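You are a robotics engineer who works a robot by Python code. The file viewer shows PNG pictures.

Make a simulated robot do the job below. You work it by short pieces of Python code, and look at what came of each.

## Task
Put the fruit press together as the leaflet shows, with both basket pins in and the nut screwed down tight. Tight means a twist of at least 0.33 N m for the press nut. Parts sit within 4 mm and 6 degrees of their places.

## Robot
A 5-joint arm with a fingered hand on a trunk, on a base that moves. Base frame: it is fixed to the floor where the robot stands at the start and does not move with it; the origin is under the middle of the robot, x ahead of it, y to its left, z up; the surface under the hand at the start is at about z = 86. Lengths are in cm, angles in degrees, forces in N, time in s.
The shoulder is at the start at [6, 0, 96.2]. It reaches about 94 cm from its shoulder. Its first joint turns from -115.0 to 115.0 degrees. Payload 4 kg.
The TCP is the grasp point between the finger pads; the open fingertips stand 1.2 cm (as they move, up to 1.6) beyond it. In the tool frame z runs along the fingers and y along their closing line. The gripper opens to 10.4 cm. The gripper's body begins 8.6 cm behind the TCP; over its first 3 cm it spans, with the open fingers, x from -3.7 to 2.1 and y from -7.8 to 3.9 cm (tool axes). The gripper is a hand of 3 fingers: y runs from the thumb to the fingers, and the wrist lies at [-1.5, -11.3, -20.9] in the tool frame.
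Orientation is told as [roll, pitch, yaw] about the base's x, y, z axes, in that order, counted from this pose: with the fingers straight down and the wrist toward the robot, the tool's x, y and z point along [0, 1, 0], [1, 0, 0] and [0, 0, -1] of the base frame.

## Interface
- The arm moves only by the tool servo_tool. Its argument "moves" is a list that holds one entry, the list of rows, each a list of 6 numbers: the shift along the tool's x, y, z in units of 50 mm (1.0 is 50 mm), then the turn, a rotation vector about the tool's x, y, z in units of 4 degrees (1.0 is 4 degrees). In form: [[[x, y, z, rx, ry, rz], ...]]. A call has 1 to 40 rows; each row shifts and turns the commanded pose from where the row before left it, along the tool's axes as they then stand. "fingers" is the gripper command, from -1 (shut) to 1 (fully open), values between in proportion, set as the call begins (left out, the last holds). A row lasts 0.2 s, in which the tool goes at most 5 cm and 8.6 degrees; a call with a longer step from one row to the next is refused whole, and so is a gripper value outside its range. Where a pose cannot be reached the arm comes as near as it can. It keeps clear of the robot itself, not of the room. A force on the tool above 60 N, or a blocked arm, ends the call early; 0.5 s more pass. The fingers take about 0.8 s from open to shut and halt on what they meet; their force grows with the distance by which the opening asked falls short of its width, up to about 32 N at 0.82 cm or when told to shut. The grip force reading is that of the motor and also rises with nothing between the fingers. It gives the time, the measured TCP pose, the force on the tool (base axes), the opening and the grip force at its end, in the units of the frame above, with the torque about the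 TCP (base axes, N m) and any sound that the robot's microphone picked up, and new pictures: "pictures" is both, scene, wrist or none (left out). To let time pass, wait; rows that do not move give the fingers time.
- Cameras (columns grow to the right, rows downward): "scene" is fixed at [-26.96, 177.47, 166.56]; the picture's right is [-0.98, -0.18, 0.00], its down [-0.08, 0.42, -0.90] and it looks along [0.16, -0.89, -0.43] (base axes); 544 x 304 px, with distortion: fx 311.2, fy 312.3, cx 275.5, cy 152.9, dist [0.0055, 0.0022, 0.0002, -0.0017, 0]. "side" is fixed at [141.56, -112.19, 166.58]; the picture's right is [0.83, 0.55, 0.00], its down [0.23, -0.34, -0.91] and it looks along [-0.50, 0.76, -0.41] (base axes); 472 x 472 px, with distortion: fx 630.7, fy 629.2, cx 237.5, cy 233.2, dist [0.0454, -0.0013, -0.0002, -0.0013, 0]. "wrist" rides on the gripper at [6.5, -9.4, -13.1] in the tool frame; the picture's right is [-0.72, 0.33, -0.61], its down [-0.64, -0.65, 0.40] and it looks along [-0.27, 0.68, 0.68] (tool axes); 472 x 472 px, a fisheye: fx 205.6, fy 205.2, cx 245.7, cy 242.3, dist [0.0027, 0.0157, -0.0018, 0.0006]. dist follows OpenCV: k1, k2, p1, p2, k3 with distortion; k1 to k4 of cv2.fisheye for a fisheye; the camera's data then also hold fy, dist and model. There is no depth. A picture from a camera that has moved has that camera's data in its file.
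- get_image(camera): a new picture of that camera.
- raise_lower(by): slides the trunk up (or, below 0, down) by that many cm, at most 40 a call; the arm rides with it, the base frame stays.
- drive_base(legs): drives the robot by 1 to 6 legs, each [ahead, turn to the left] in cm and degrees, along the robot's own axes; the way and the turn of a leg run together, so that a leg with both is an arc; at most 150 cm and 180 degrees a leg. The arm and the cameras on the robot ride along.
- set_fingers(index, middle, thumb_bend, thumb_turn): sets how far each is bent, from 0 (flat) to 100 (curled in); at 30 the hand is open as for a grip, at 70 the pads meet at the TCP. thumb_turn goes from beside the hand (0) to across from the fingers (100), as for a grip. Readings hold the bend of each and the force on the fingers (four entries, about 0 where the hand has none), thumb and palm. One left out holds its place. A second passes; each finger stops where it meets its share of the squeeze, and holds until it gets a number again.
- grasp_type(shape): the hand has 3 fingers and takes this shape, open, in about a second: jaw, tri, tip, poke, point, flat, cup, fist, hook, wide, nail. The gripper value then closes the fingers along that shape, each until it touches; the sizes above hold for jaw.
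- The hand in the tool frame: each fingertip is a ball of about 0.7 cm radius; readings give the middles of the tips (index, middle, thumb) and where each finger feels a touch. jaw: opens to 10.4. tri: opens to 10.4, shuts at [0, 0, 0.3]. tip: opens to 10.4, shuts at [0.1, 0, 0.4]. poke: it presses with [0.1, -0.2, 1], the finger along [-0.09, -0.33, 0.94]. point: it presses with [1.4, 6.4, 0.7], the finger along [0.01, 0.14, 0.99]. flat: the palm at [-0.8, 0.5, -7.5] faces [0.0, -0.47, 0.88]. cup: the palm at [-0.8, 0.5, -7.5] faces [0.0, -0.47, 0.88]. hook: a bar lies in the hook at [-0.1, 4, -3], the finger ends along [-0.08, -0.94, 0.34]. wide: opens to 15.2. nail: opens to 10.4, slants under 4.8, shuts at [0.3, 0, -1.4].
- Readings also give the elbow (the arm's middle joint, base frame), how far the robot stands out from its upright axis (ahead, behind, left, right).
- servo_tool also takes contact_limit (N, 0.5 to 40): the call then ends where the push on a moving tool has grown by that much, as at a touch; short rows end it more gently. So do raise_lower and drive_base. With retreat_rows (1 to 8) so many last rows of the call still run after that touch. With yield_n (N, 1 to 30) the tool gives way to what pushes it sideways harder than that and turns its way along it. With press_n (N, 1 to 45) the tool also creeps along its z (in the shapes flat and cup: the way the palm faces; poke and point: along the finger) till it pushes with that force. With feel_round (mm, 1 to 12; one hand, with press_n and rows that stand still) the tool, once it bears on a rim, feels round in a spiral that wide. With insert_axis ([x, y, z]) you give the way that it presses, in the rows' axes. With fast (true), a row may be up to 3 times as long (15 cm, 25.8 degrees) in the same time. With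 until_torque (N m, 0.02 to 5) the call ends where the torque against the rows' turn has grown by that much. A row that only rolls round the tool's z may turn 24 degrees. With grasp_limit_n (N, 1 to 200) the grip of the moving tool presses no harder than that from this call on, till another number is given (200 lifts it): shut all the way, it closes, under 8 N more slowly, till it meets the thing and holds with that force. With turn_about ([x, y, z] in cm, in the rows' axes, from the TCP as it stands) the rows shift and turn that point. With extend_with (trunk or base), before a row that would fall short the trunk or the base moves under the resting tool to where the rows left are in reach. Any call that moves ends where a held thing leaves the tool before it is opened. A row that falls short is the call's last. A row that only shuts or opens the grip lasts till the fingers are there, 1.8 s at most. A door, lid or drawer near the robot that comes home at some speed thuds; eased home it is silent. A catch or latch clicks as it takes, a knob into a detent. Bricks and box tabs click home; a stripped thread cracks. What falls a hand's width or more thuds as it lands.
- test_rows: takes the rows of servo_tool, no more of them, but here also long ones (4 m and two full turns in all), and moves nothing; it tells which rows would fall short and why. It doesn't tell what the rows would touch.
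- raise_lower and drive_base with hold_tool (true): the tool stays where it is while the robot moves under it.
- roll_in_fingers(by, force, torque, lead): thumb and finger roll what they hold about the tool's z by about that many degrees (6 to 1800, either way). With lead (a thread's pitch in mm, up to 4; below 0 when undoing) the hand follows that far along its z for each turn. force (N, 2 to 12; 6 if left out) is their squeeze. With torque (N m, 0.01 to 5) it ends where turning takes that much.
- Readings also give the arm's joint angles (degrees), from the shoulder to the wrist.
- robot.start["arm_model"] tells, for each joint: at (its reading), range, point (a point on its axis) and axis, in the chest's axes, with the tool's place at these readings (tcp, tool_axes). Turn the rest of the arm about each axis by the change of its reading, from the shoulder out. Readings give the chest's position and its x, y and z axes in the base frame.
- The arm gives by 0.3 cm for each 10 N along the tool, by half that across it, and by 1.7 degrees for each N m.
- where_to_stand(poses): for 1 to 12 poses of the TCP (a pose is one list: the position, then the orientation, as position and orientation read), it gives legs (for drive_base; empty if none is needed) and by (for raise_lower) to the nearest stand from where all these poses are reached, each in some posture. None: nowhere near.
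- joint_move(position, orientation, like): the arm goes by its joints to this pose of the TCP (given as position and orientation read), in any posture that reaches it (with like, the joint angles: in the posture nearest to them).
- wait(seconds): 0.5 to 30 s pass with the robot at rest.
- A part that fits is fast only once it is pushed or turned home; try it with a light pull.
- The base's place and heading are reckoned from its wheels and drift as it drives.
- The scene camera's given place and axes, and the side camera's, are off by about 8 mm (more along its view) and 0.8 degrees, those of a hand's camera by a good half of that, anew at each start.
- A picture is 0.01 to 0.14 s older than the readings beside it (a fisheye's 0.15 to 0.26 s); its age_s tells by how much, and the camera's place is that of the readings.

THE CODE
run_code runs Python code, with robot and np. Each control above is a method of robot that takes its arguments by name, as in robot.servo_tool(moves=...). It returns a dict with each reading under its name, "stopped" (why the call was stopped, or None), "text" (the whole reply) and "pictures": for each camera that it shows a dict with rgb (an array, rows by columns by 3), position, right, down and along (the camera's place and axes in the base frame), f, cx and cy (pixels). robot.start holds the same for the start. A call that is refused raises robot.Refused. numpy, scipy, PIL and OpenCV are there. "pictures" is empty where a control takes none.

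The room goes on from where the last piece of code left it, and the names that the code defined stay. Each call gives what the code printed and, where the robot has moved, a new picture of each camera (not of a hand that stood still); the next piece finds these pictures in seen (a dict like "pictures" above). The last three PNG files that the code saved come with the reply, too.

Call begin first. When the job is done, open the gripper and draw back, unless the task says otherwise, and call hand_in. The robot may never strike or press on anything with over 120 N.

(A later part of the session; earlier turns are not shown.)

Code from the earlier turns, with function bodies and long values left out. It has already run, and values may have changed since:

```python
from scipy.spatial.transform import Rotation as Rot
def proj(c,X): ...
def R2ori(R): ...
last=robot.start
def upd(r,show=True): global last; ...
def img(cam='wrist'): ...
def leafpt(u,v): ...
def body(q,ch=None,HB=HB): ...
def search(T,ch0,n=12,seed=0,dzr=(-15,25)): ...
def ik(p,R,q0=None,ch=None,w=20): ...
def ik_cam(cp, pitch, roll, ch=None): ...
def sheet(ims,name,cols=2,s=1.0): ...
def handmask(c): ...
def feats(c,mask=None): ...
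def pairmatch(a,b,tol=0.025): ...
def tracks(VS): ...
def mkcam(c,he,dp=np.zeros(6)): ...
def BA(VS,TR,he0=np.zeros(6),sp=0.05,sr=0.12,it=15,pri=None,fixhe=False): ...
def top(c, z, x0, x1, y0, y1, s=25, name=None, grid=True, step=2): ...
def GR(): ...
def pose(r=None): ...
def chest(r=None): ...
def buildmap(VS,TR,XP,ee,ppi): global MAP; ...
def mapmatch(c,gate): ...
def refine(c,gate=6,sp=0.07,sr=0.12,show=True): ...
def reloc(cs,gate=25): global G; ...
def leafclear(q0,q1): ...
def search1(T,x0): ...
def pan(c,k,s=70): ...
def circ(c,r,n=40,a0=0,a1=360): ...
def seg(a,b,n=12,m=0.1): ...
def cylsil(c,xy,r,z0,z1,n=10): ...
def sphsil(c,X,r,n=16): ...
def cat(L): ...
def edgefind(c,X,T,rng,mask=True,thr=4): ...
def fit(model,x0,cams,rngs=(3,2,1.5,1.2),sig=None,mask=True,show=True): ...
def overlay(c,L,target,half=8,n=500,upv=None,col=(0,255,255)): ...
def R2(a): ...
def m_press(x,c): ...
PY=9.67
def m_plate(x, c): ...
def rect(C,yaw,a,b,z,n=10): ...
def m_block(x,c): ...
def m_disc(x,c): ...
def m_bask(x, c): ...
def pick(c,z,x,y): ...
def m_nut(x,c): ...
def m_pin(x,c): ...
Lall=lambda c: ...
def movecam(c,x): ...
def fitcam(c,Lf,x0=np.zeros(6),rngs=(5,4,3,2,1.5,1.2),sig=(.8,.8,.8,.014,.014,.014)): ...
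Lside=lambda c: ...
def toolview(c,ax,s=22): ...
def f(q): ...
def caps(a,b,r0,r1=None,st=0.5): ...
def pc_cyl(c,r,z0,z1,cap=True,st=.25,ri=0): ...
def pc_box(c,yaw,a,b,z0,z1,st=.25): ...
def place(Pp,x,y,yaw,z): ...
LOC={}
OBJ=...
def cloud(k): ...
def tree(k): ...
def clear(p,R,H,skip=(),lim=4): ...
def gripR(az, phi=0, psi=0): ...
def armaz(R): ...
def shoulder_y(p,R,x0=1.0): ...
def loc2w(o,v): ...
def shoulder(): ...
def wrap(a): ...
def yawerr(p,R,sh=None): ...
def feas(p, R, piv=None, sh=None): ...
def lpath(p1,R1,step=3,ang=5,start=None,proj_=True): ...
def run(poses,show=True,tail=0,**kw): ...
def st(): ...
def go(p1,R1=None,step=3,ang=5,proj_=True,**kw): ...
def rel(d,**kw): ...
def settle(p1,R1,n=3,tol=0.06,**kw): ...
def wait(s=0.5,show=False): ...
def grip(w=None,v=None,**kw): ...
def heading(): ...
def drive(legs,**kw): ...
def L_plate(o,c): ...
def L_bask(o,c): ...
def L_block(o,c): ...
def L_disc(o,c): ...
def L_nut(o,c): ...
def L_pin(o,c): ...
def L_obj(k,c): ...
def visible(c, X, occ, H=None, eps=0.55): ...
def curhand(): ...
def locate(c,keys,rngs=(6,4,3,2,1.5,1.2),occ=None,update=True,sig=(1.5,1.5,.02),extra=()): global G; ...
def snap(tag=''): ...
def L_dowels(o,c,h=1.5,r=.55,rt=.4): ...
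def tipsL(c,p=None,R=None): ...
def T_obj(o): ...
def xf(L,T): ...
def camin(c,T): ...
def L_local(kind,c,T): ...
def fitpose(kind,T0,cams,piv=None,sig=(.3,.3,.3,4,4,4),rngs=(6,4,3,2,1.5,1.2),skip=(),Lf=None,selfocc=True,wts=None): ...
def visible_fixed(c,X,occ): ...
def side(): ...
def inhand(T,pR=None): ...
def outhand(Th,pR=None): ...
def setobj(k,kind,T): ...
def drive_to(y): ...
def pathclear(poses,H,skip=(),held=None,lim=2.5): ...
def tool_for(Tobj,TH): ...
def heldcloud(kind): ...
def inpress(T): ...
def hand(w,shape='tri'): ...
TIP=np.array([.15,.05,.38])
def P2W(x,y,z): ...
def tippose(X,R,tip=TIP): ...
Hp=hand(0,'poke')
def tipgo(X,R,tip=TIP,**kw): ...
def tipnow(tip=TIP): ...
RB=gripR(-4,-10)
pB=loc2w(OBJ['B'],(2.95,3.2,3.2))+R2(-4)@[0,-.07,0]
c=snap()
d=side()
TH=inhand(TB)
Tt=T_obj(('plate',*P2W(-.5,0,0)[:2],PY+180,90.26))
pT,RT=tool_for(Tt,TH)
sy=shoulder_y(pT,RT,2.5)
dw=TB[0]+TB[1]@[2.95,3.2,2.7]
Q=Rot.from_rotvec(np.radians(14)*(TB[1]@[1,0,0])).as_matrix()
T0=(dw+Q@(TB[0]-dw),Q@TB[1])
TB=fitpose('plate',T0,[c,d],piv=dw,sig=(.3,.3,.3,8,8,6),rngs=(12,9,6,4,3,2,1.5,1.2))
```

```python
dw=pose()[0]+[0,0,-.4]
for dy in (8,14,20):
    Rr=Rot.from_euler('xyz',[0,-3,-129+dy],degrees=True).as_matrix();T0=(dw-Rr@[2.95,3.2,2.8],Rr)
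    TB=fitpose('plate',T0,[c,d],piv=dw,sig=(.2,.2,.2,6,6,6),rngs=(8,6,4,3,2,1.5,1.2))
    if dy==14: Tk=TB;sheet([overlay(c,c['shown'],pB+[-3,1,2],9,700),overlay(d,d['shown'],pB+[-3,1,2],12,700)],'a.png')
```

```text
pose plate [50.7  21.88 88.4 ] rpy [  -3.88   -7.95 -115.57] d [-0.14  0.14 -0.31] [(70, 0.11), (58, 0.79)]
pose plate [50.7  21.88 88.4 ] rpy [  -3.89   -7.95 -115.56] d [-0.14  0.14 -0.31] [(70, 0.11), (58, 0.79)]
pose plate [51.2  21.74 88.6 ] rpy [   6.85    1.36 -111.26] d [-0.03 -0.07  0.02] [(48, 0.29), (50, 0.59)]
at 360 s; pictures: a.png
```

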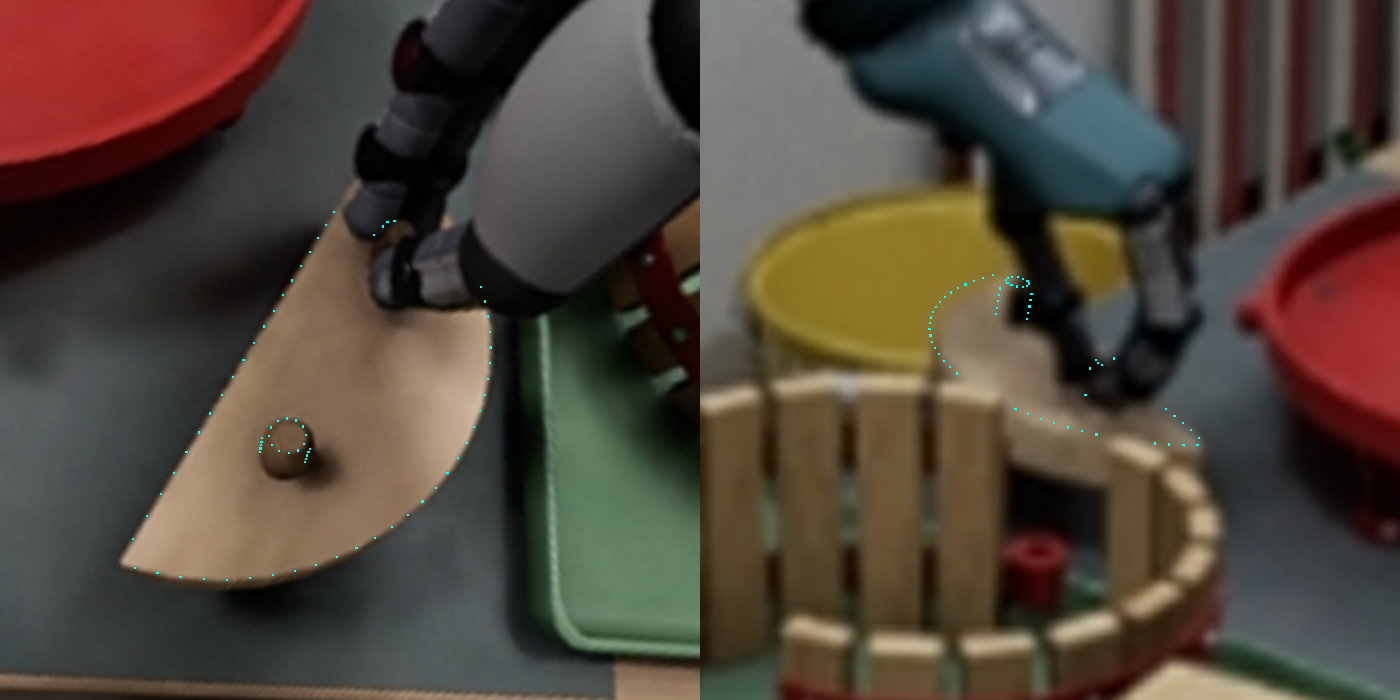

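```python
p,R=pose();go([50.5,17.5,p[2]-.5],R,step=.6,contact_limit=3)
p,R=pose();go([50.5,17.5,89.1],R,step=.3,contact_limit=2.5);wait(show=True)
grip(2.6);rel([0,0,7],step=1.2);wait()
c=snap();locate(c,['press','A'],rngs=(2,1.5,1.2));d=side()
def flatfit(kind,o,cams,dys=(0,),piv=None,**kw):
    best=None
    for dy in dys:
        T0=T_obj(o)
        if piv is not None: T0=(piv+R2(dy)@(T0[0]-piv),R2(dy)@T0[1])
        else: T0=(T0[0],R2(dy)@T0[1])
        T=fitpose(kind,T0,cams,piv=T0[0]+T0[1]@[3.5 if kind=='plate' else 0,0,0],sig=(.7,.7,.05,.05,.05,6),rngs=(9,6,4,3,2,1.5,1.2),**kw)
        n=0
        for cc in cams:
            X,Tn=cat(L_local(kind,cc,T));o_=edgefind(cc,X,Tn,1.2,False);n+=((np.abs(((proj(cc,X)-o_[0])*o_[1]).sum(1))<.5)&o_[2]).sum()
        if best is None or n>best[0]: best=(n,T,[cc['shown'] for cc in cams])
    for cc,s_ in zip(cams,best[2]):cc['shown']=s_
    return best[1]
T=flatfit('plate',('plate',48.7,21.4,-116,85.94),[c],dys=(-8,0,8),piv=np.array([50.4,17.5,0]));setobj('B','plate',T)
overlay(c,c['shown'],(49,20,88),13,800).save('a.png')
```

```text
p [50.43 17.67 91.44] o [10.1 -0.1 -4.9] F [0.1, -0.1, 0.5] M [-0.02, -0.02, -0.01] w 0.17 g 14.2 ff [4.2, 9.6, 0.0, 0.0, 11.7, 0.0] stop None ['touch: [[0.44, 0.33, 0.34], [-0.75, 0.21, 0.81], [-0.03, -0.59, 0.49]]']
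p [50.61 17.54 90.18] o [10.  0. -5.] F [0.0, 0.0, -0.3] M [-0.07, -0.05, 0.03] w 0.09 g 14.5 ff [9.0, 16.6, 0.1, 0.1, 12.3, 0.0] stop stopped in row 7: the force on the tool changed by as much as was asked; the commanded pose now lies on the row's line, as far along as the tool got ['touch: [[0.53, 0.45, 0.53], [-0.53, 0.14, 0.63], [0.43, -0.24, 0.32]]', "stopped in row 7: the force on the tool changed by as much as was asked; the commanded pose now lies on the row's line, as far along as the tool got"]
p [50.6  17.58 90.17] o [10.4  0.1 -5.4] F [0.5, -1.0, 0.9] M [-0.09, -0.03, -0.01] w 0.09 g 13.7 ff [8.9, 16.4, 0.0, 0.0, 12.5, 0.1] stop None ['mean force: [0.14, -0.25, -0.61]', 'touch: [[0.45, 0.51, 0.48], [-0.5, 0.15, 0.55], [0.45, -0.15, 0.24]]']
p [50.57 17.6  90.2 ] o [10.3  0.1 -5.2] F [0.9, 0.1, -1.3] M [0.0, 0.01, 0.02] w 2.4 g 0.1 ff [0.0, 0.1, 0.1, 0.1, 0.1, 0.1] stop None ['mean force: [-0.18, 0.24, 0.09]']
   tips [[1.0, 1.99, 0.39], [-0.86, 2.06, 0.38], [0.0, -2.02, 0.27]]
p [50.54 17.71 97.2 ] o [10.3  0.1 -5.2] F [-0.2, 0.3, 0.2] M [-0.02, -0.04, 0.01] w 2.4 g 0.1 ff [0.0, 0.1, 0.1, 0.0, 0.0, 0.0] stop None 
locate n 260 med 0.24 shift [-0.25  0.02] yaw 0.01 dz 0.0 tilt [-0.02  0.04]
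pose plate [49.46 21.97 85.94] rpy [   0.     -0.   -120.56] d [0.38 0.26 0.  ] [(35, 0.33)]
pose plate [47.91 21.78 85.94] rpy [  -0.      0.   -116.47] d [-0.82  0.39 -0.  ] [(39, 0.35)]
pose plate [47.37 20.93 85.94] rpy [  -0.      0.   -104.23] d [-0.59 -0.26  0.  ] [(40, 0.47)]
B [  49.46   21.97 -120.56   85.94]
at 368 s; pictures: scene, wrist, side, a.png
```

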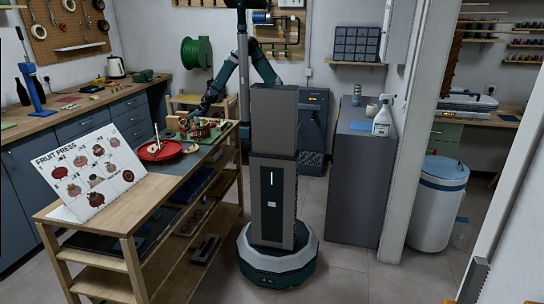

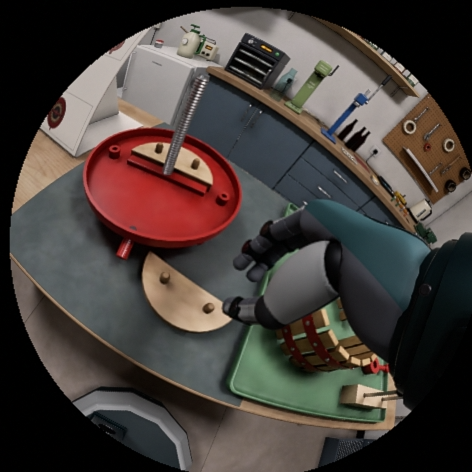

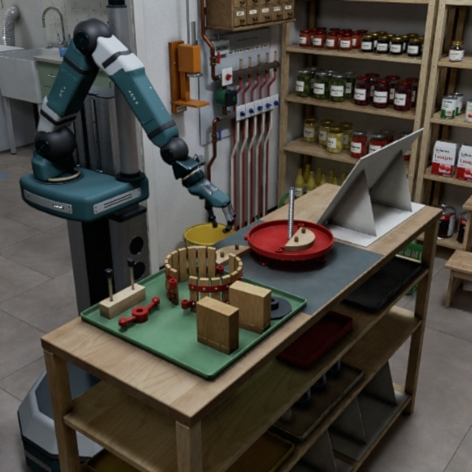

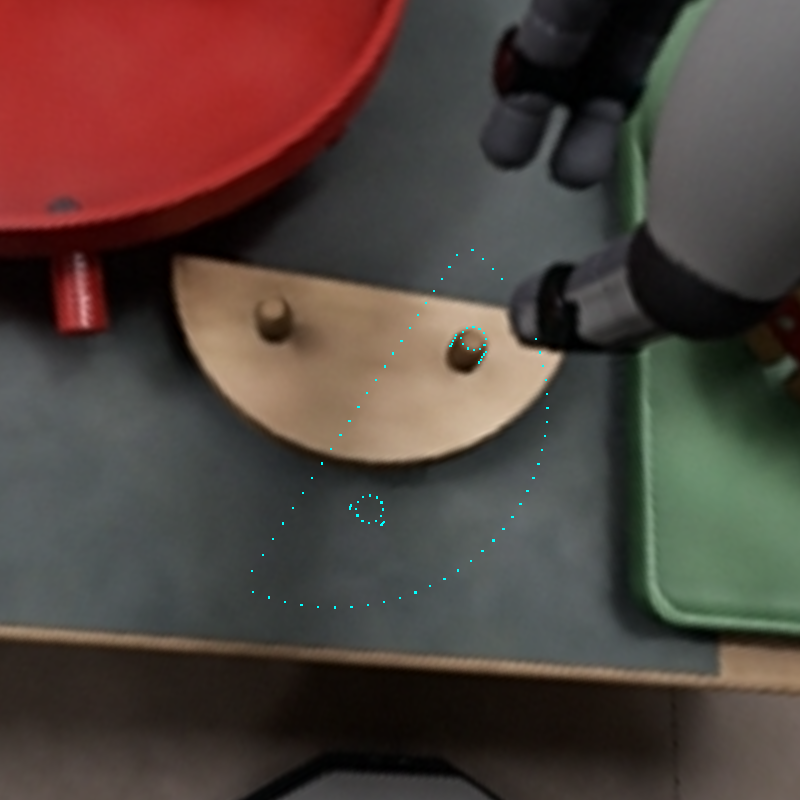

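```python
OBJ.pop('B')
T=flatfit('plate',('plate',48.7,21.4,-116,85.94),[c],dys=(-68,-73,-78),piv=np.array([50.4,17.8,0]));T=fitpose('plate',T,[c,d],sig=(.3,.3,.1,.05,.05,2),rngs=(2,1.5,1.2));setobj('B','plate',T)
overlay(c,c['shown'],(49,20,88),13,800).save('a.png')
yb=OBJ['B'][3]+180
for phi in (-20,-10,0,10,20):
  for ly in (-2,-1,0,1,2):
    R=gripR(yb,phi);lg=((.9+np.sqrt(6.97**2-ly**2))/2,ly,1.65);p=loc2w(OBJ['B'],lg);o=[]
    for off in (2.0,2.5):
        T=('plate',*P2W(-off,0,0)[:2],PY+180,90.26);R_=R2(PY-yb)@R;p_=loc2w(T,lg);o.append(min([v[0] for k,v in pathclear([(p_+[0,0,z],R_) for z in (0,.7,2,4,6,9,12)],hand(6.5,'jaw'),['B']).items()]))
    print('phi',phi,'ly',ly,'sh',round(shoulder_y(p,R,0)),round(shoulder_y(p_,R_,1)),o,clear(p,R,hand(7,'jaw'),['B'],1.5))
```

```text
pose plate [53.96 20.66 85.94] rpy [  0.    -0.   172.97] d [0.87 0.12 0.  ] [(102, 0.12)]
pose plate [53.96 20.66 85.94] rpy [  0.    -0.   172.95] d [0.59 0.06 0.  ] [(102, 0.12)]
pose plate [53.96 20.66 85.94] rpy [  0.    -0.   172.93] d [0.31 0.03 0.  ] [(102, 0.12)]
pose plate [54.02 20.65 85.77] rpy [  0.   0. 173.] d [ 0.07 -0.01 -0.17] [(104, 0.24), (76, 0.31)]
B [ 54.02  20.65 173.    85.77]
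phi -20 ly -2 sh 4 -9 [-0.78, -0.74] {'press': (0.73, (0.8, 4.1, -2.1))}
phi -20 ly -1 sh 3 -10 [-0.75, -0.35] {}
phi -20 ly 0 sh 2 -12 [-0.03, 0.28] {}
phi -20 ly 1 sh 1 -13 [-0.06, 0.27] {}
phi -20 ly 2 sh 0 -14 [-0.15, 0.19] {}
phi -10 ly -2 sh 15 7 [-0.88, -0.79] {'press': (0.35, (1.0, 4.1, -3.6))}
phi -10 ly -1 sh 14 5 [-0.8, -0.65] {'press': (1.2, (1.0, 4.1, -3.6))}
phi -10 ly 0 sh 13 4 [-0.12, 0.19] {}
phi -10 ly 1 sh 12 3 [0.06, 0.42] {}
phi -10 ly 2 sh 11 2 [-0.02, 0.35] {}
phi 0 ly -2 sh 28 22 [-0.74, -0.66] {'press': (-0.13, (1.0, 4.1, -3.6))}
phi 0 ly -1 sh 27 21 [-0.76, -0.74] {'press': (0.7, (1.0, 4.1, -3.6))}
phi 0 ly 0 sh 26 20 [-0.46, -0.32] {}
phi 0 ly 1 sh 25 19 [0.2, 0.57] {}
phi 0 ly 2 sh 24 18 [0.14, 0.48] {}
phi 10 ly -2 sh 41 36 [-0.29, -0.03] {'press': (-0.58, (1.0, 4.1, -3.6))}
phi 10 ly -1 sh 40 35 [-0.84, -0.84] {'press': (0.24, (1.0, 4.1, -3.6))}
phi 10 ly 0 sh 39 34 [-0.78, -0.84] {'press': (1.03, (1.0, 4.1, -3.6))}
phi 10 ly 1 sh 38 33 [-0.16, -0.01] {}
phi 10 ly 2 sh 37 32 [0.18, 0.6] {}
phi 20 ly -2 sh 55 49 [-0.09, 0.16] {'press': (-0.78, (1.1, 3.5, -4.9))}
phi 20 ly -1 sh 53 48 [-0.79, -0.38] {'press': (-0.18, (1.0, 4.1, -3.6))}
phi 20 ly 0 sh 52 47 [-0.83, -0.8] {'press': (0.59, (1.0, 3.7, -4.4))}
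phi 20 ly 1 sh 51 46 [-0.83, -0.63] {'press': (1.31, (1.1, 3.3, -5.3))}
phi 20 ly 2 sh 50 45 [-0.04, 0.2] {}
at 368 s; pictures: a.png
```

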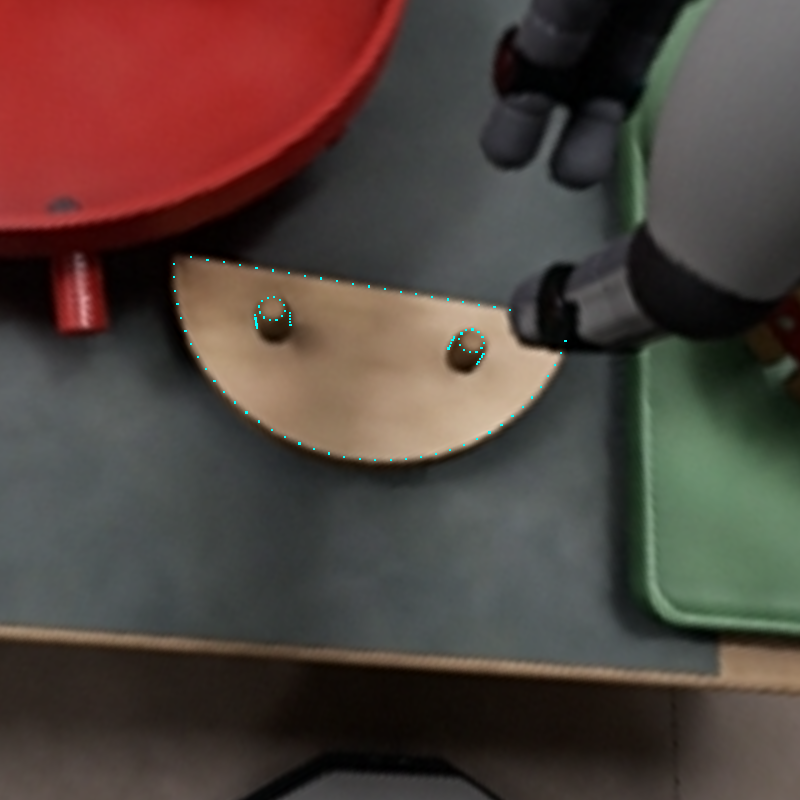

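```python
OBJ['B']=('plate',53.96,20.66,172.95,85.94);yb=-7.05
RB=gripR(yb,-4);pB=loc2w(OBJ['B'],(3.9,1.1,1.65));sy=shoulder_y(pB,RB,.3);print(sy)
rel([-3,0,5]);upd(robot.grasp_type(shape='jaw'),False);grip(7.2);drive_to(sy)
go(pB+[0,0,8],RB);wait();c=snap();locate(c,['press','A','B'])
print(R2ori(feas(pB,RB)[1]),pathclear([feas(pB+[0,0,z],RB) for z in range(8)],hand(7.2,'jaw'),['B']))
go(pB+[0,0,2.5],RB,step=1.5,contact_limit=3);wait();c=snap();locate(c,['press','A','B'],rngs=(2,1.5,1.2))
go(pB+[0,0,-.3],RB,step=.4,contact_limit=2);wait(show=True);print(pB)
c=snap();overlay(c,L_obj('B',c)+tipsL(c),pB,9,800).save('a.png')
```

```text
19.505769600008154
p [ 47.34  17.68 102.18] o [10.5  0.2 -5. ] F [-0.2, 0.2, 0.3] M [0.0, 0.04, 0.04] w 2.4 g 0.1 ff [0.1, 0.1, 0.0, 0.0, 0.1, 0.0] stop None 
p [ 47.34  17.69 102.22] o [10.5  0.1 -5. ] F [0.5, 0.3, -0.4] M [0.01, 0.04, 0.02] w 7.16 g 0.0 ff [0.0, 0.0, 0.1, 0.1, 0.0, 0.1] stop None ['mean force: [-0.29, -0.3, -0.16]']
   tips [[0.65, 4.2, 0.42], [-1.07, 4.32, 0.35], [0.06, -4.28, 0.42]]
drive None base [  0.58  25.59 115.35] heading -93.67 shoulder [ 0.19 19.6 ] []
p [50.06 19.89 95.53] o [ 4.1  0.1 -7.2] F [-0.7, -0.2, -0.2] M [0.01, -0.05, -0.01] w 7.22 g 0.0 ff [0.0, 0.0, 0.0, 0.0, 0.1, 0.0] stop None 
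locate n 300 med 0.37 shift [0.44 0.4 ] yaw -1.29 dz -0.16 tilt [-0.15  0.19]
[ 4.   -0.   -8.71] {}
p [50.11 19.96 90.15] o [ 3.9  0.  -8.6] F [0.1, -0.3, 0.6] M [0.01, 0.02, 0.03] w 7.22 g 0.0 ff [0.0, 0.0, 0.0, 0.1, 0.0, 0.1] stop None 
locate n 274 med 0.46 shift [-0.14 -0.18] yaw 0.27 dz -0.04 tilt [-0.07  0.13]
p [49.88 20.05 87.23] o [ 4.1  0.1 -8.1] F [-0.2, -0.4, 2.5] M [-0.05, -0.09, 0.02] w 7.17 g 0.1 ff [0.0, 1.9, 0.1, 0.1, 0.0, 0.0] stop stopped in row 8: the force on the tool changed by as much as was asked; the commanded pose now lies on the row's line, as far along as the tool got ['touch: [-, [-1.49, 4.25, 1.16], -]', "stopped in row 8: the force on the tool changed by as much as was asked; the commanded pose now lies on the row's line, as far along as the tool got"]
p [49.88 20.03 87.28] o [ 4.1  0.1 -8.1] F [-0.4, 0.7, 2.1] M [-0.06, -0.1, 0.02] w 7.22 g 0.1 ff [0.0, 2.1, 0.0, 0.0, 0.0, 0.0] stop None ['mean force: [-0.85, -0.23, 2.06]', 'touch: [-, [-1.54, 4.22, 1.22], -]']
[49.95 20.05 87.59]
at 382 s; pictures: scene, wrist, side, a.png
```

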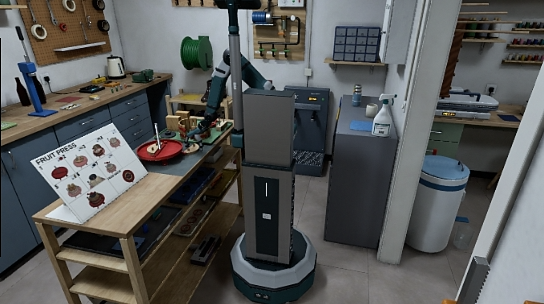

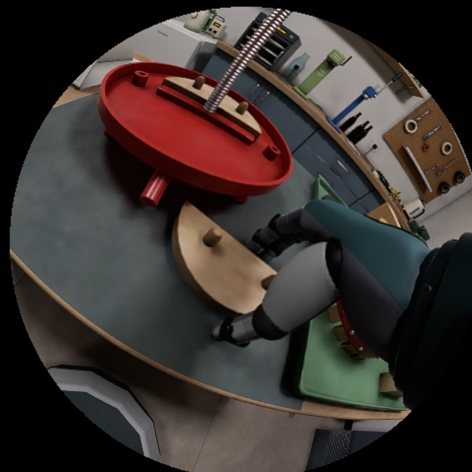

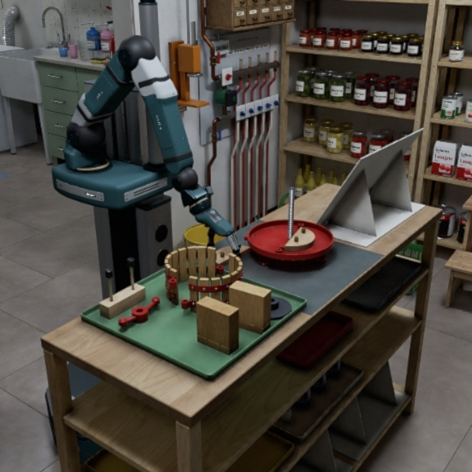

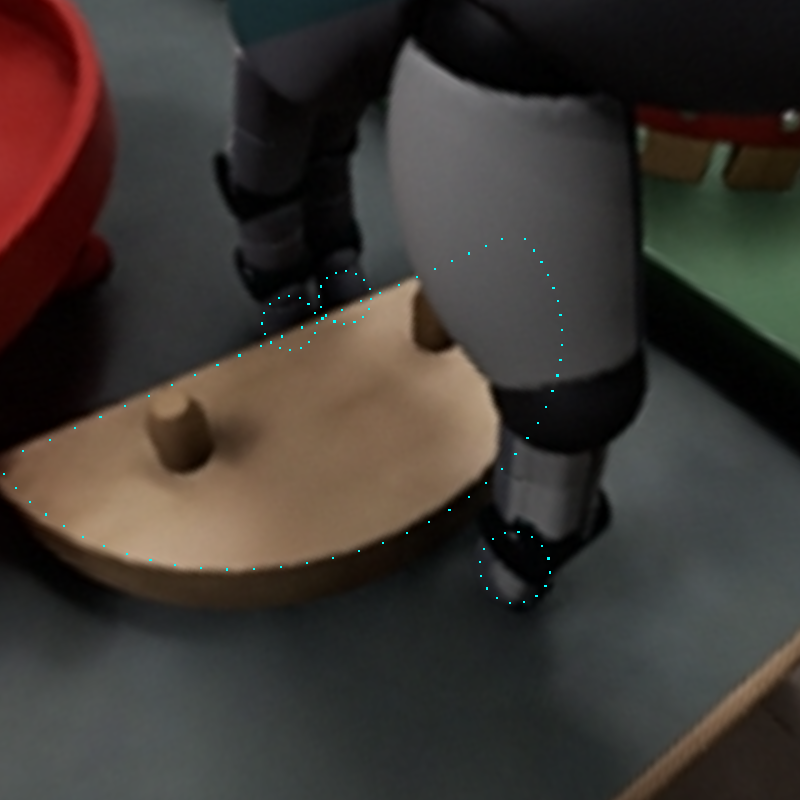

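```python
locate(c,['press','A'],rngs=(4,3,2,1.5,1.2))
T=flatfit('plate',('plate',53.96,20.66,172.95,85.67),[c],skip=['B']);setobj('B','plate',T)
rel([0,0,.12]);TH=inhand(T);OBJ.pop('B')
grip(v=-1,grasp_limit_n=16);wait(1,show=True);print(last['fingertips'])
rel([-.5,0,2.5],step=0.6);wait(1,show=True)
c=snap();TB=fitpose('plate',outhand(TH),[c],piv=pose()[0],sig=(.3,.3,.3,4,4,4),rngs=(8,6,4,3,2,1.5,1.2));TH=inhand(TB)
overlay(c,c['shown'],pB+[0,0,2],9,800).save('a.png')
```

```text
locate n 233 med 0.32 shift [0.01 0.1 ] yaw -0.22 dz -0.03 tilt [-0.08  0.03]
pose plate [54.29 20.98 85.68] rpy [  0.     0.   171.76] d [0.34 0.39 0.01] [(67, 0.13)]
B [ 54.29  20.98 171.76  85.68]
p [49.88 20.21 87.38] o [ 4.   0.  -8.4] F [-0.1, -0.1, 0.6] M [0.01, 0.02, 0.02] w 7.28 g 0.1 ff [0.0, 0.1, 0.0, 0.0, 0.1, 0.0] stop None 
p [49.9  20.22 87.37] o [ 4.   0.  -8.4] F [-0.1, -0.6, 0.1] M [-0.05, -0.01, 0.01] w 5.32 g 16.2 ff [10.0, 5.7, 0.0, 0.0, 15.5, 0.0] stop None ['mean force: [0.09, -0.1, -0.14]', 'touch: [[0.58, 2.9, 0.41], [-1.11, 2.77, 0.43], [0.08, -3.06, 0.32]]']
   tips [[0.58, 3.33, 0.46], [-1.12, 3.33, 0.4], [0.0, -3.66, 0.33]]
p [49.9  20.2  87.37] o [ 4.   0.  -8.4] F [-0.9, -0.3, -0.1] M [0.01, -0.02, 0.0] w 5.31 g 16.3 ff [9.9, 5.8, 0.0, 0.0, 15.4, 0.1] stop None ['mean force: [0.04, -0.16, 0.05]', 'touch: [[0.59, 2.84, 0.43], [-1.09, 2.85, 0.39], [0.08, -3.1, 0.25]]']
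[[0.58, 3.33, 0.46], [-1.12, 3.33, 0.4], [0.0, -3.66, 0.33]]
p [49.19 20.21 89.94] o [ 4.   0.  -8.4] F [-0.2, -0.4, -1.0] M [0.03, -0.01, -0.01] w 5.31 g 16.0 ff [9.8, 5.7, 0.0, 0.0, 15.3, 0.1] stop None ['touch: [[0.53, 2.94, 0.44], [-1.12, 2.84, 0.37], [0.11, -3.1, 0.34]]']
p [49.21 20.22 89.93] o [ 4.   0.  -8.4] F [-0.4, -0.5, 0.4] M [0.01, 0.02, 0.0] w 5.31 g 16.7 ff [9.9, 5.7, 0.0, 0.1, 15.4, 0.0] stop None ['mean force: [0.06, -0.15, -0.68]', 'touch: [[0.61, 2.91, 0.4], [-1.07, 2.84, 0.35], [0.07, -3.04, 0.33]]']
pose plate [53.34 20.96 88.44] rpy [ -0.65   0.56 170.81] d [-0.31  0.04  0.14] [(67, 0.12)]
at 388 s; pictures: scene, wrist, side, a.png
```

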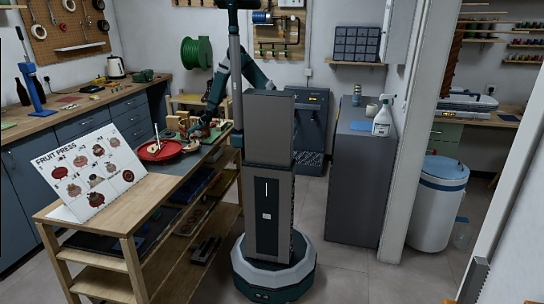

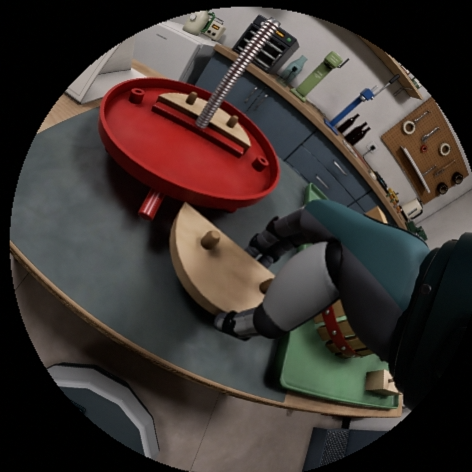

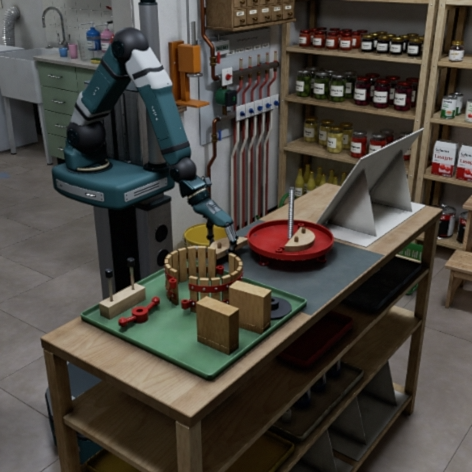

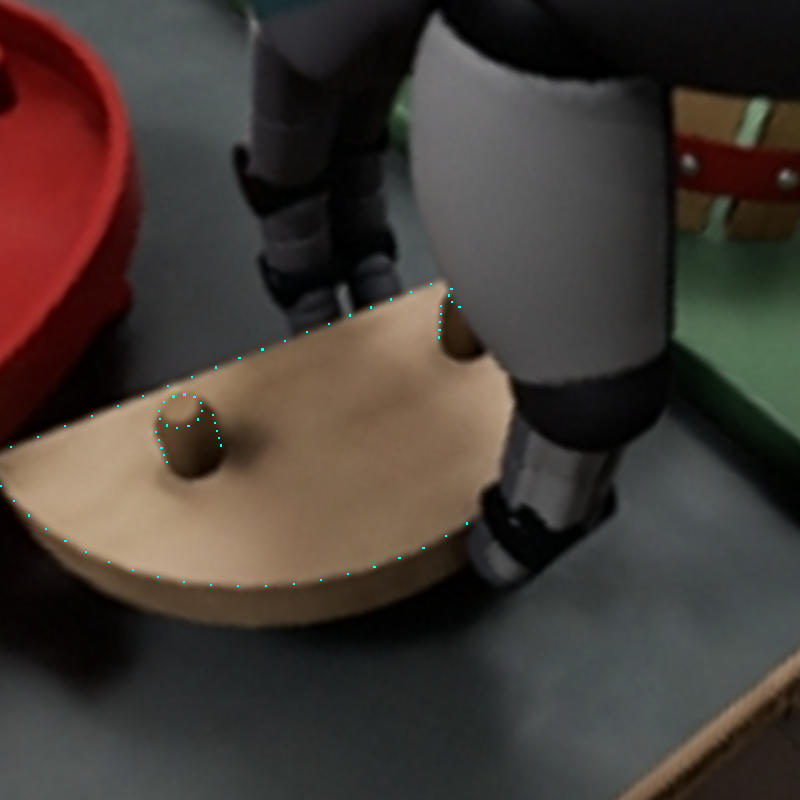

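```python
rel([-1.2,-2.2,-.2],step=.6,contact_limit=3)
p,R=pose();print(pathclear([(p+[0,0,z],R) for z in range(9)],hand(6,'jaw'),held=('plate',TH)))
rel([0,0,8.5],step=1.2,contact_limit=4)
Tt=T_obj(('plate',*P2W(-2.6,0,0)[:2],PY+180,90.26));pT,RT=tool_for(Tt,TH);sy=shoulder_y(pT,RT,0);print(pT,R2ori(RT),sy)
rel([0,6,0]);drive_to(sy)
go(pT+[0,0,6],RT,step=2);wait();c=snap();locate(c,['press','A'],extra=[heldcloud('plate')]);sh0=c['shown'];d=side()
TB=fitpose('plate',outhand(TH),[c,d],piv=pose()[0]);TH=inhand(TB);print(inpress(TB))
pT,RT=tool_for(Tt,TH);print(yawerr(pT,RT));pT,RT=feas(pT,RT,piv=Tt[0]+Tt[1]@[3.5,0,0])
print(pathclear([(pT+[0,0,z],RT) for z in np.arange(0,7,.5)],hand(6.5,'jaw')))
sheet([overlay(c,c['shown']+sh0,(60,32,94),13,700),overlay(d,d['shown'],(62,32,96),15,700)],'a.png')
```

```text
p [48.06 17.98 89.61] o [  4.1   0.2 -11.1] F [0.0, -0.1, -1.2] M [-0.03, 0.0, -0.01] w 5.31 g 16.2 ff [9.8, 5.7, 0.0, 0.0, 15.4, 0.0] stop None ['touch: [[0.65, 2.92, 0.38], [-1.01, 2.82, 0.42], [0.09, -3.12, 0.3]]']
{'h_press': (1.25, (48.1, 18.0, 92.6)), 'h_tray': (0.67, (48.1, 18.0, 89.6))}
p [48.05 18.1  98.24] o [  4.2   0.1 -11. ] F [0.0, -0.5, -0.9] M [-0.02, -0.02, -0.01] w 5.31 g 16.1 ff [9.8, 5.7, 0.0, 0.0, 15.3, 0.1] stop None ['touch: [[0.6, 2.94, 0.4], [-1.05, 2.8, 0.42], [0.11, -3.13, 0.33]]']
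[58.18 29.74 91.81] [ 3.36  0.57 10.41] 12.15416092274935
p [48.17 24.09 98.19] o [ 4.6  0.  -4.6] F [0.0, 0.3, -0.5] M [-0.02, -0.01, 0.01] w 5.31 g 16.5 ff [9.8, 5.7, 0.1, 0.1, 15.3, 0.1] stop None ['touch: [[0.64, 2.88, 0.34], [-1.15, 2.78, 0.3], [0.11, -3.14, 0.29]]']
drive None base [  0.31  18.31 115.3 ] heading -95.02 shoulder [-0.21 12.33] ['touch: [[0.56, 2.86, 0.47], [-1.07, 2.73, 0.39], [0.16, -3.17, 0.34]]']
p [52.21 21.97 98.13] o [4.1 0.4 2.7] F [0.0, -0.3, -0.2] M [-0.01, -0.01, 0.0] w 5.31 g 16.5 ff [9.9, 6.1, 0.0, 0.1, 15.8, 0.0] stop None ['touch: [[0.57, 2.81, 0.43], [-1.03, 2.76, 0.43], [0.06, -3.12, 0.3]]', "out of reach, approached as far as the arm can: row 5 (row 5: the arm would meet the robot's body; short by 1.9 cm and 2.0 degrees)"]
locate n 246 med 0.25 shift [-0.23 -0.23] yaw 1.37 dz 0.02 tilt [0.02 0.04]
pose plate [55.86 23.45 96.4 ] rpy [  -0.29    0.56 -176.67] d [-0.    0.06 -0.23] [(68, 0.15), (71, 0.22)]
(array([-9.88, -7.18, 96.4 ]), array([ -0.29,   0.56, 173.66]))
0.34485834867784604
{'press': (0.47, (0.0, -4.0, 0.3), (58.2, 29.7, 92.0)), 'A': (1.38, (-1.1, 5.3, -1.0), (58.2, 29.7, 92.0))}
at 399 s; pictures: scene, wrist, side, a.png
```

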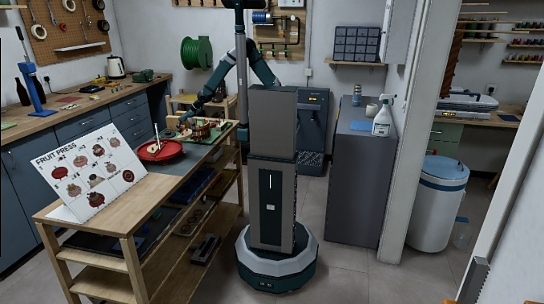

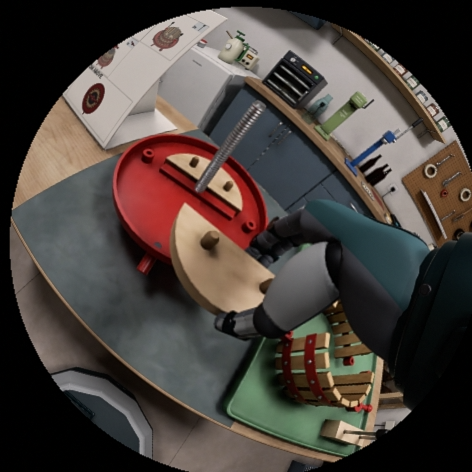

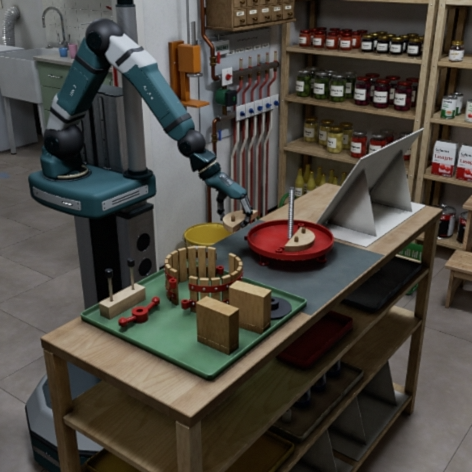

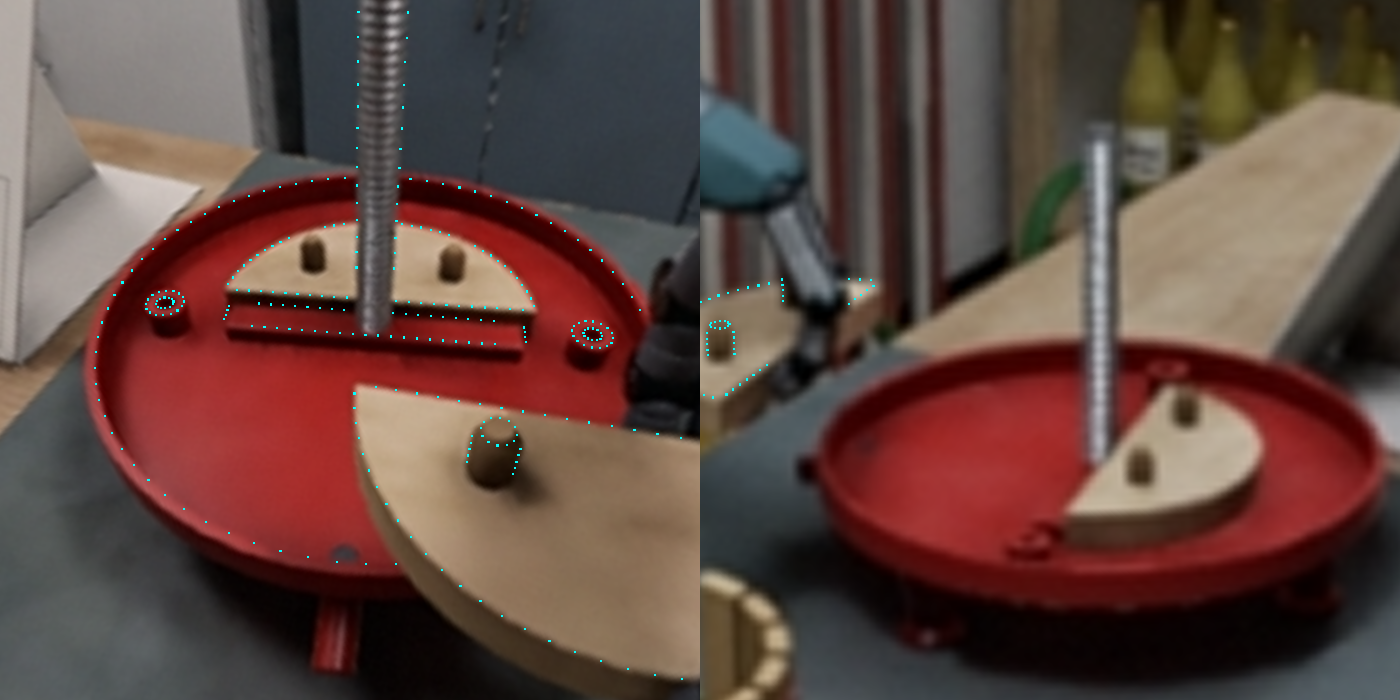

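```python
p,R=pose();go([48,10,103],R,step=2)
drive([[0,20]]);st()
go(pT+[0,0,6],RT,step=2);wait();c=snap();locate(c,['press','A'],extra=[heldcloud('plate')]);sh0=c['shown'];d=side()
TB=fitpose('plate',outhand(TH),[c,d],piv=pose()[0]);TH=inhand(TB);print(inpress(TB))
pT,RT=tool_for(Tt,TH);print(yawerr(pT,RT));pT,RT=feas(pT,RT,piv=Tt[0]+Tt[1]@[3.5,0,0])
print(pathclear([(pT+[0,0,z],RT) for z in np.arange(0,7,.5)],hand(6.5,'jaw')))
sheet([overlay(c,c['shown']+sh0,(60,32,94),13,700),overlay(d,d['shown'],(62,32,96),15,700)],'a.png')
```

```text
p [ 47.97   9.94 103.  ] o [ 4.2  0.4 -9.1] F [0.1, -0.5, -2.0] M [-0.01, -0.02, -0.01] w 5.31 g 15.5 ff [9.8, 6.1, 0.0, 0.1, 15.8, 0.0] stop None ['touch: [[0.68, 2.88, 0.37], [-0.94, 2.85, 0.31], [0.1, -3.07, 0.38]]']
drive None base [  0.11  17.01 115.3 ] heading -73.74 shoulder [ 1.79 11.25] ['touch: [[0.55, 2.87, 0.42], [-1.04, 2.76, 0.44], [0.15, -3.08, 0.39]]']
p [ 47.45  26.54 102.89] o [ 4.1  0.4 10.7] F [0.3, -0.2, -0.8] M [-0.01, 0.01, 0.0] w 5.29 g 15.7 ff [9.4, 6.0, 0.0, 0.0, 15.4, 0.0] stop None ['mean force: [0.18, 0.11, -0.7]', 'touch: [[0.56, 2.91, 0.39], [-1.11, 2.71, 0.5], [0.03, -3.12, 0.32]]']
p [58.29 29.76 98.12] o [ 4.2  0.9 10.9] F [-0.7, 0.1, 0.0] M [-0.04, -0.02, 0.0] w 5.27 g 16.3 ff [9.6, 6.0, 0.0, 0.0, 15.4, 0.1] stop None ['touch: [[0.56, 2.91, 0.43], [-1.14, 2.77, 0.35], [0.14, -3.13, 0.34]]']
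locate n 133 med 0.11 shift [-0.   -0.07] yaw -0.09 dz -0.02 tilt [-0.04  0.07]
pose plate [61.83 31.82 96.34] rpy [   2.24   -0.4  -170.23] d [-0.09  0.12  0.1 ] [(67, 0.16), (74, 0.13)]
(array([-2.59,  0.06, 96.34]), array([   2.24,   -0.4 , -179.9 ]))
-4.4263259453705075
{'press': (0.45, (0.0, -4.0, -0.1), (58.2, 29.6, 91.9)), 'A': (1.45, (-1.1, 5.3, -1.0), (58.2, 29.6, 91.9))}
at 406 s; pictures: scene, wrist, side, a.png
```

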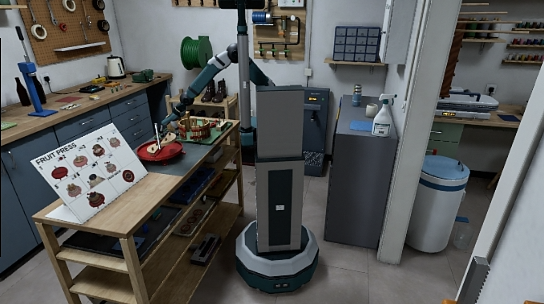

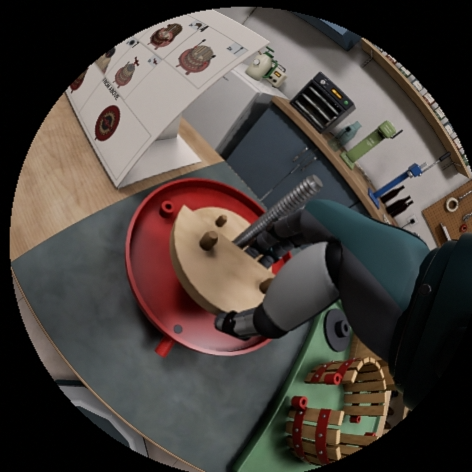

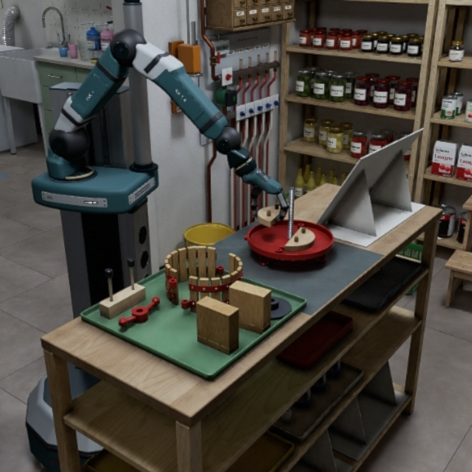

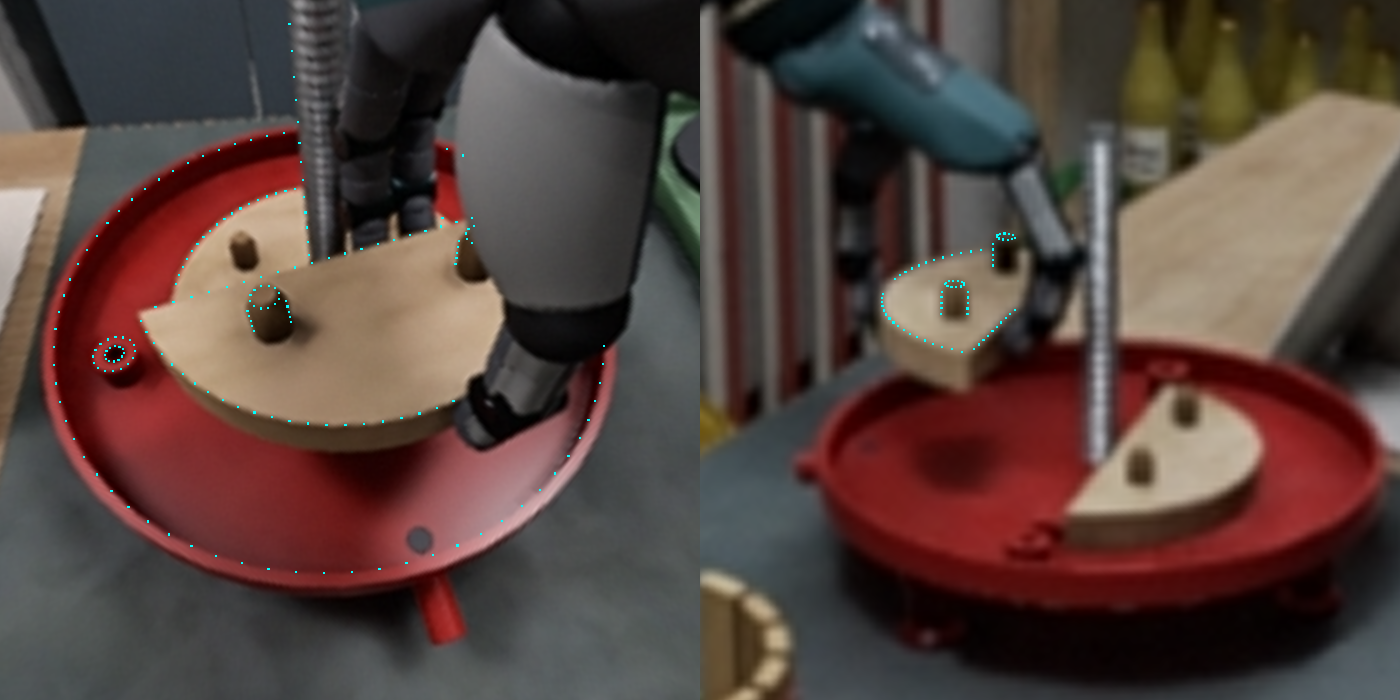

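```python
p,R=pose();p=p+R2(PY)@[0.1,-.06,0]
go([p[0],p[1],93],R,step=1.2,contact_limit=3)
if not last['stopped']: go([p[0],p[1],91.6],R,step=.25,contact_limit=3)
wait(show=True)
```

```text
p [58.25 29.5  92.92] o [ 4.1  0.9 10.8] F [-0.6, -0.1, -1.0] M [0.0, -0.02, -0.02] w 5.23 g 15.9 ff [9.8, 6.0, 0.0, 0.0, 15.6, 0.0] stop None ['touch: [[0.65, 2.72, 0.46], [-1.09, 2.87, 0.42], [-0.01, -3.22, 0.32]]']
p [58.33 29.73 91.82] o [ 4.4  0.9 10.2] F [0.0, -0.8, 2.4] M [-0.02, -0.03, -0.01] w 5.26 g 16.0 ff [10.1, 5.4, 0.0, 0.1, 15.6, 0.1] stop None ['touch: [[0.65, 2.71, 0.42], [-1.02, 2.81, 0.29], [0.07, -3.18, 0.19]]']
p [58.33 29.72 91.81] o [ 4.4  0.9 10.2] F [-0.1, -1.0, 3.1] M [0.03, -0.05, 0.06] w 5.26 g 16.2 ff [10.1, 5.4, 0.0, 0.1, 15.7, 0.0] stop None ['mean force: [-0.02, -0.33, 2.21]', 'touch: [[0.55, 2.75, 0.42], [-1.1, 2.78, 0.25], [0.07, -3.17, 0.27]]']
at 411 s; pictures: scene, wrist, side
```

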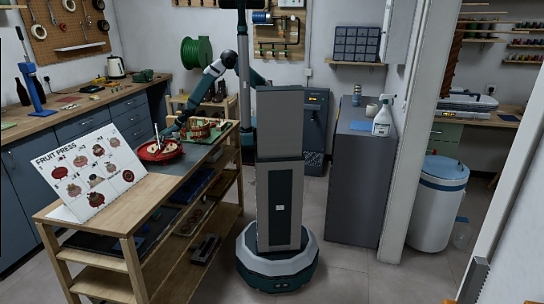

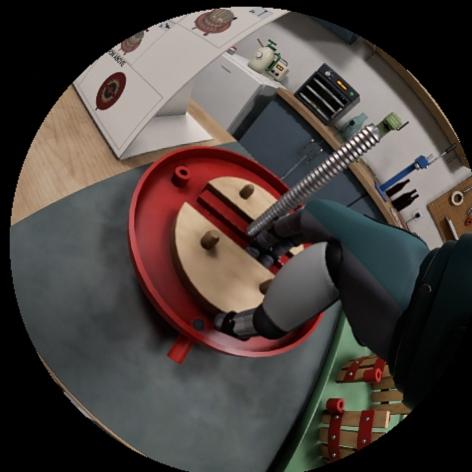

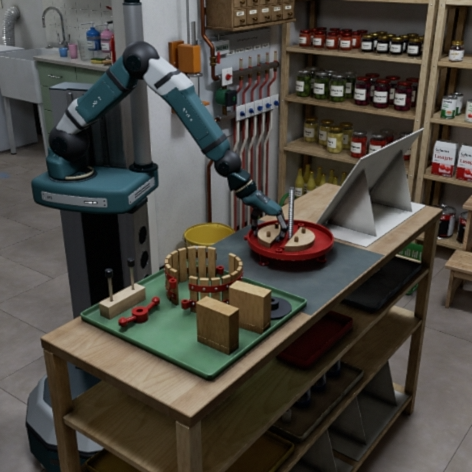

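```python
grip(6.3);p,R=pose();go([p[0],p[1],96],R,step=1,contact_limit=3);go([p[0]-3,p[1]-.5,100],R,step=1.5,contact_limit=3)
upd(robot.grasp_type(shape='poke'),False);wait()
c=snap();locate(c,['press','A'],rngs=(2,1.5,1.2),extra=[place(LOC['plate'],*P2W(-2.5,0,0)[:2],PY+180,90.26)]);d=side()
T=flatfit('plate',('plate',*P2W(-2.5,0,0)[:2],PY+180,90.26),[c,d]);setobj('B','plate',T);lp,le=inpress(T);print(lp,le)
Rp=gripR(15,0,-10);Hn=Hp[np.linalg.norm(Hp[:,:3]-TIP,axis=1)>0.9]
x0=lp[0]-6.97-1.05
print(clear(*tippose(P2W(x0,0,91.6),Rp),Hp),clear(*tippose(P2W(-7.5,0,91.6),Rp),Hn,['B']))
tipgo(P2W(x0,lp[1],94),Rp,step=1.5,contact_limit=3);tipgo(P2W(x0,lp[1],91.6),Rp,step=.6,contact_limit=2.5);print(tipnow())
```

```text
p [58.33 29.69 91.77] o [ 4.3  0.9 10.2] F [-0.7, -1.6, 2.5] M [0.01, -0.1, -0.01] w 6.31 g 0.1 ff [0.0, 2.2, 0.0, 0.1, 0.0, 0.0] stop None ['mean force: [-0.39, -0.43, 1.97]', 'touch: [-, [-1.39, 3.77, 1.03], -]']
   tips [[0.65, 3.62, 0.43], [-1.17, 3.67, 0.32], [-0.05, -4.09, 0.32]]
p [58.44 29.72 95.94] o [ 4.5  0.9 10.2] F [-0.2, -0.4, -0.2] M [0.0, 0.01, -0.03] w 6.3 g 0.1 ff [0.3, 0.1, 0.0, 0.1, 0.0, 0.1] stop None 
p [ 55.47  29.22 100.03] o [ 4.4  0.8 10.8] F [-0.2, -0.2, 0.1] M [0.02, 0.03, -0.03] w 6.35 g 0.1 ff [0.0, 0.0, 0.0, 0.0, 0.0, 0.0] stop None 
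locate n 200 med 0.22 shift [0.06 0.07] yaw -0.23 dz 0.07 tilt [ 0.03 -0.  ]
pose plate [62.   31.77 90.24] rpy [  -0.      0.   -171.96] d [ 0.05  0.1  -0.02] [(75, 0.16), (104, 0.25)]
B [  62.     31.77 -171.96   90.24]
[-2.44 -0.01 90.24] [ -0.     0.   178.37]
{'press': (0.65, (0.2, 0.1, 0.4)), 'B': (0.13, (0.3, 0.5, -0.4))} {'press': (2.43, (0.5, -1.6, -2.7))}
p [54.11 30.16 94.32] o [  0.1 -10.   18.1] F [0.4, -0.6, 0.3] M [0.02, 0.02, 0.0] w 0.0 g 0.2 ff [0.1, 0.0, 0.1, 0.0, 0.1, 0.0] stop None 
p [53.78 30.13 91.98] o [ 0.1 -9.9 18. ] F [-0.1, -0.3, 0.7] M [0.0, 0.03, 0.0] w 0.0 g 0.0 ff [0.0, 0.0, 0.1, 0.0, 0.1, 0.0] stop None 
[-10.72  -0.08  91.61]
at 423 s; pictures: scene, wrist, side
```

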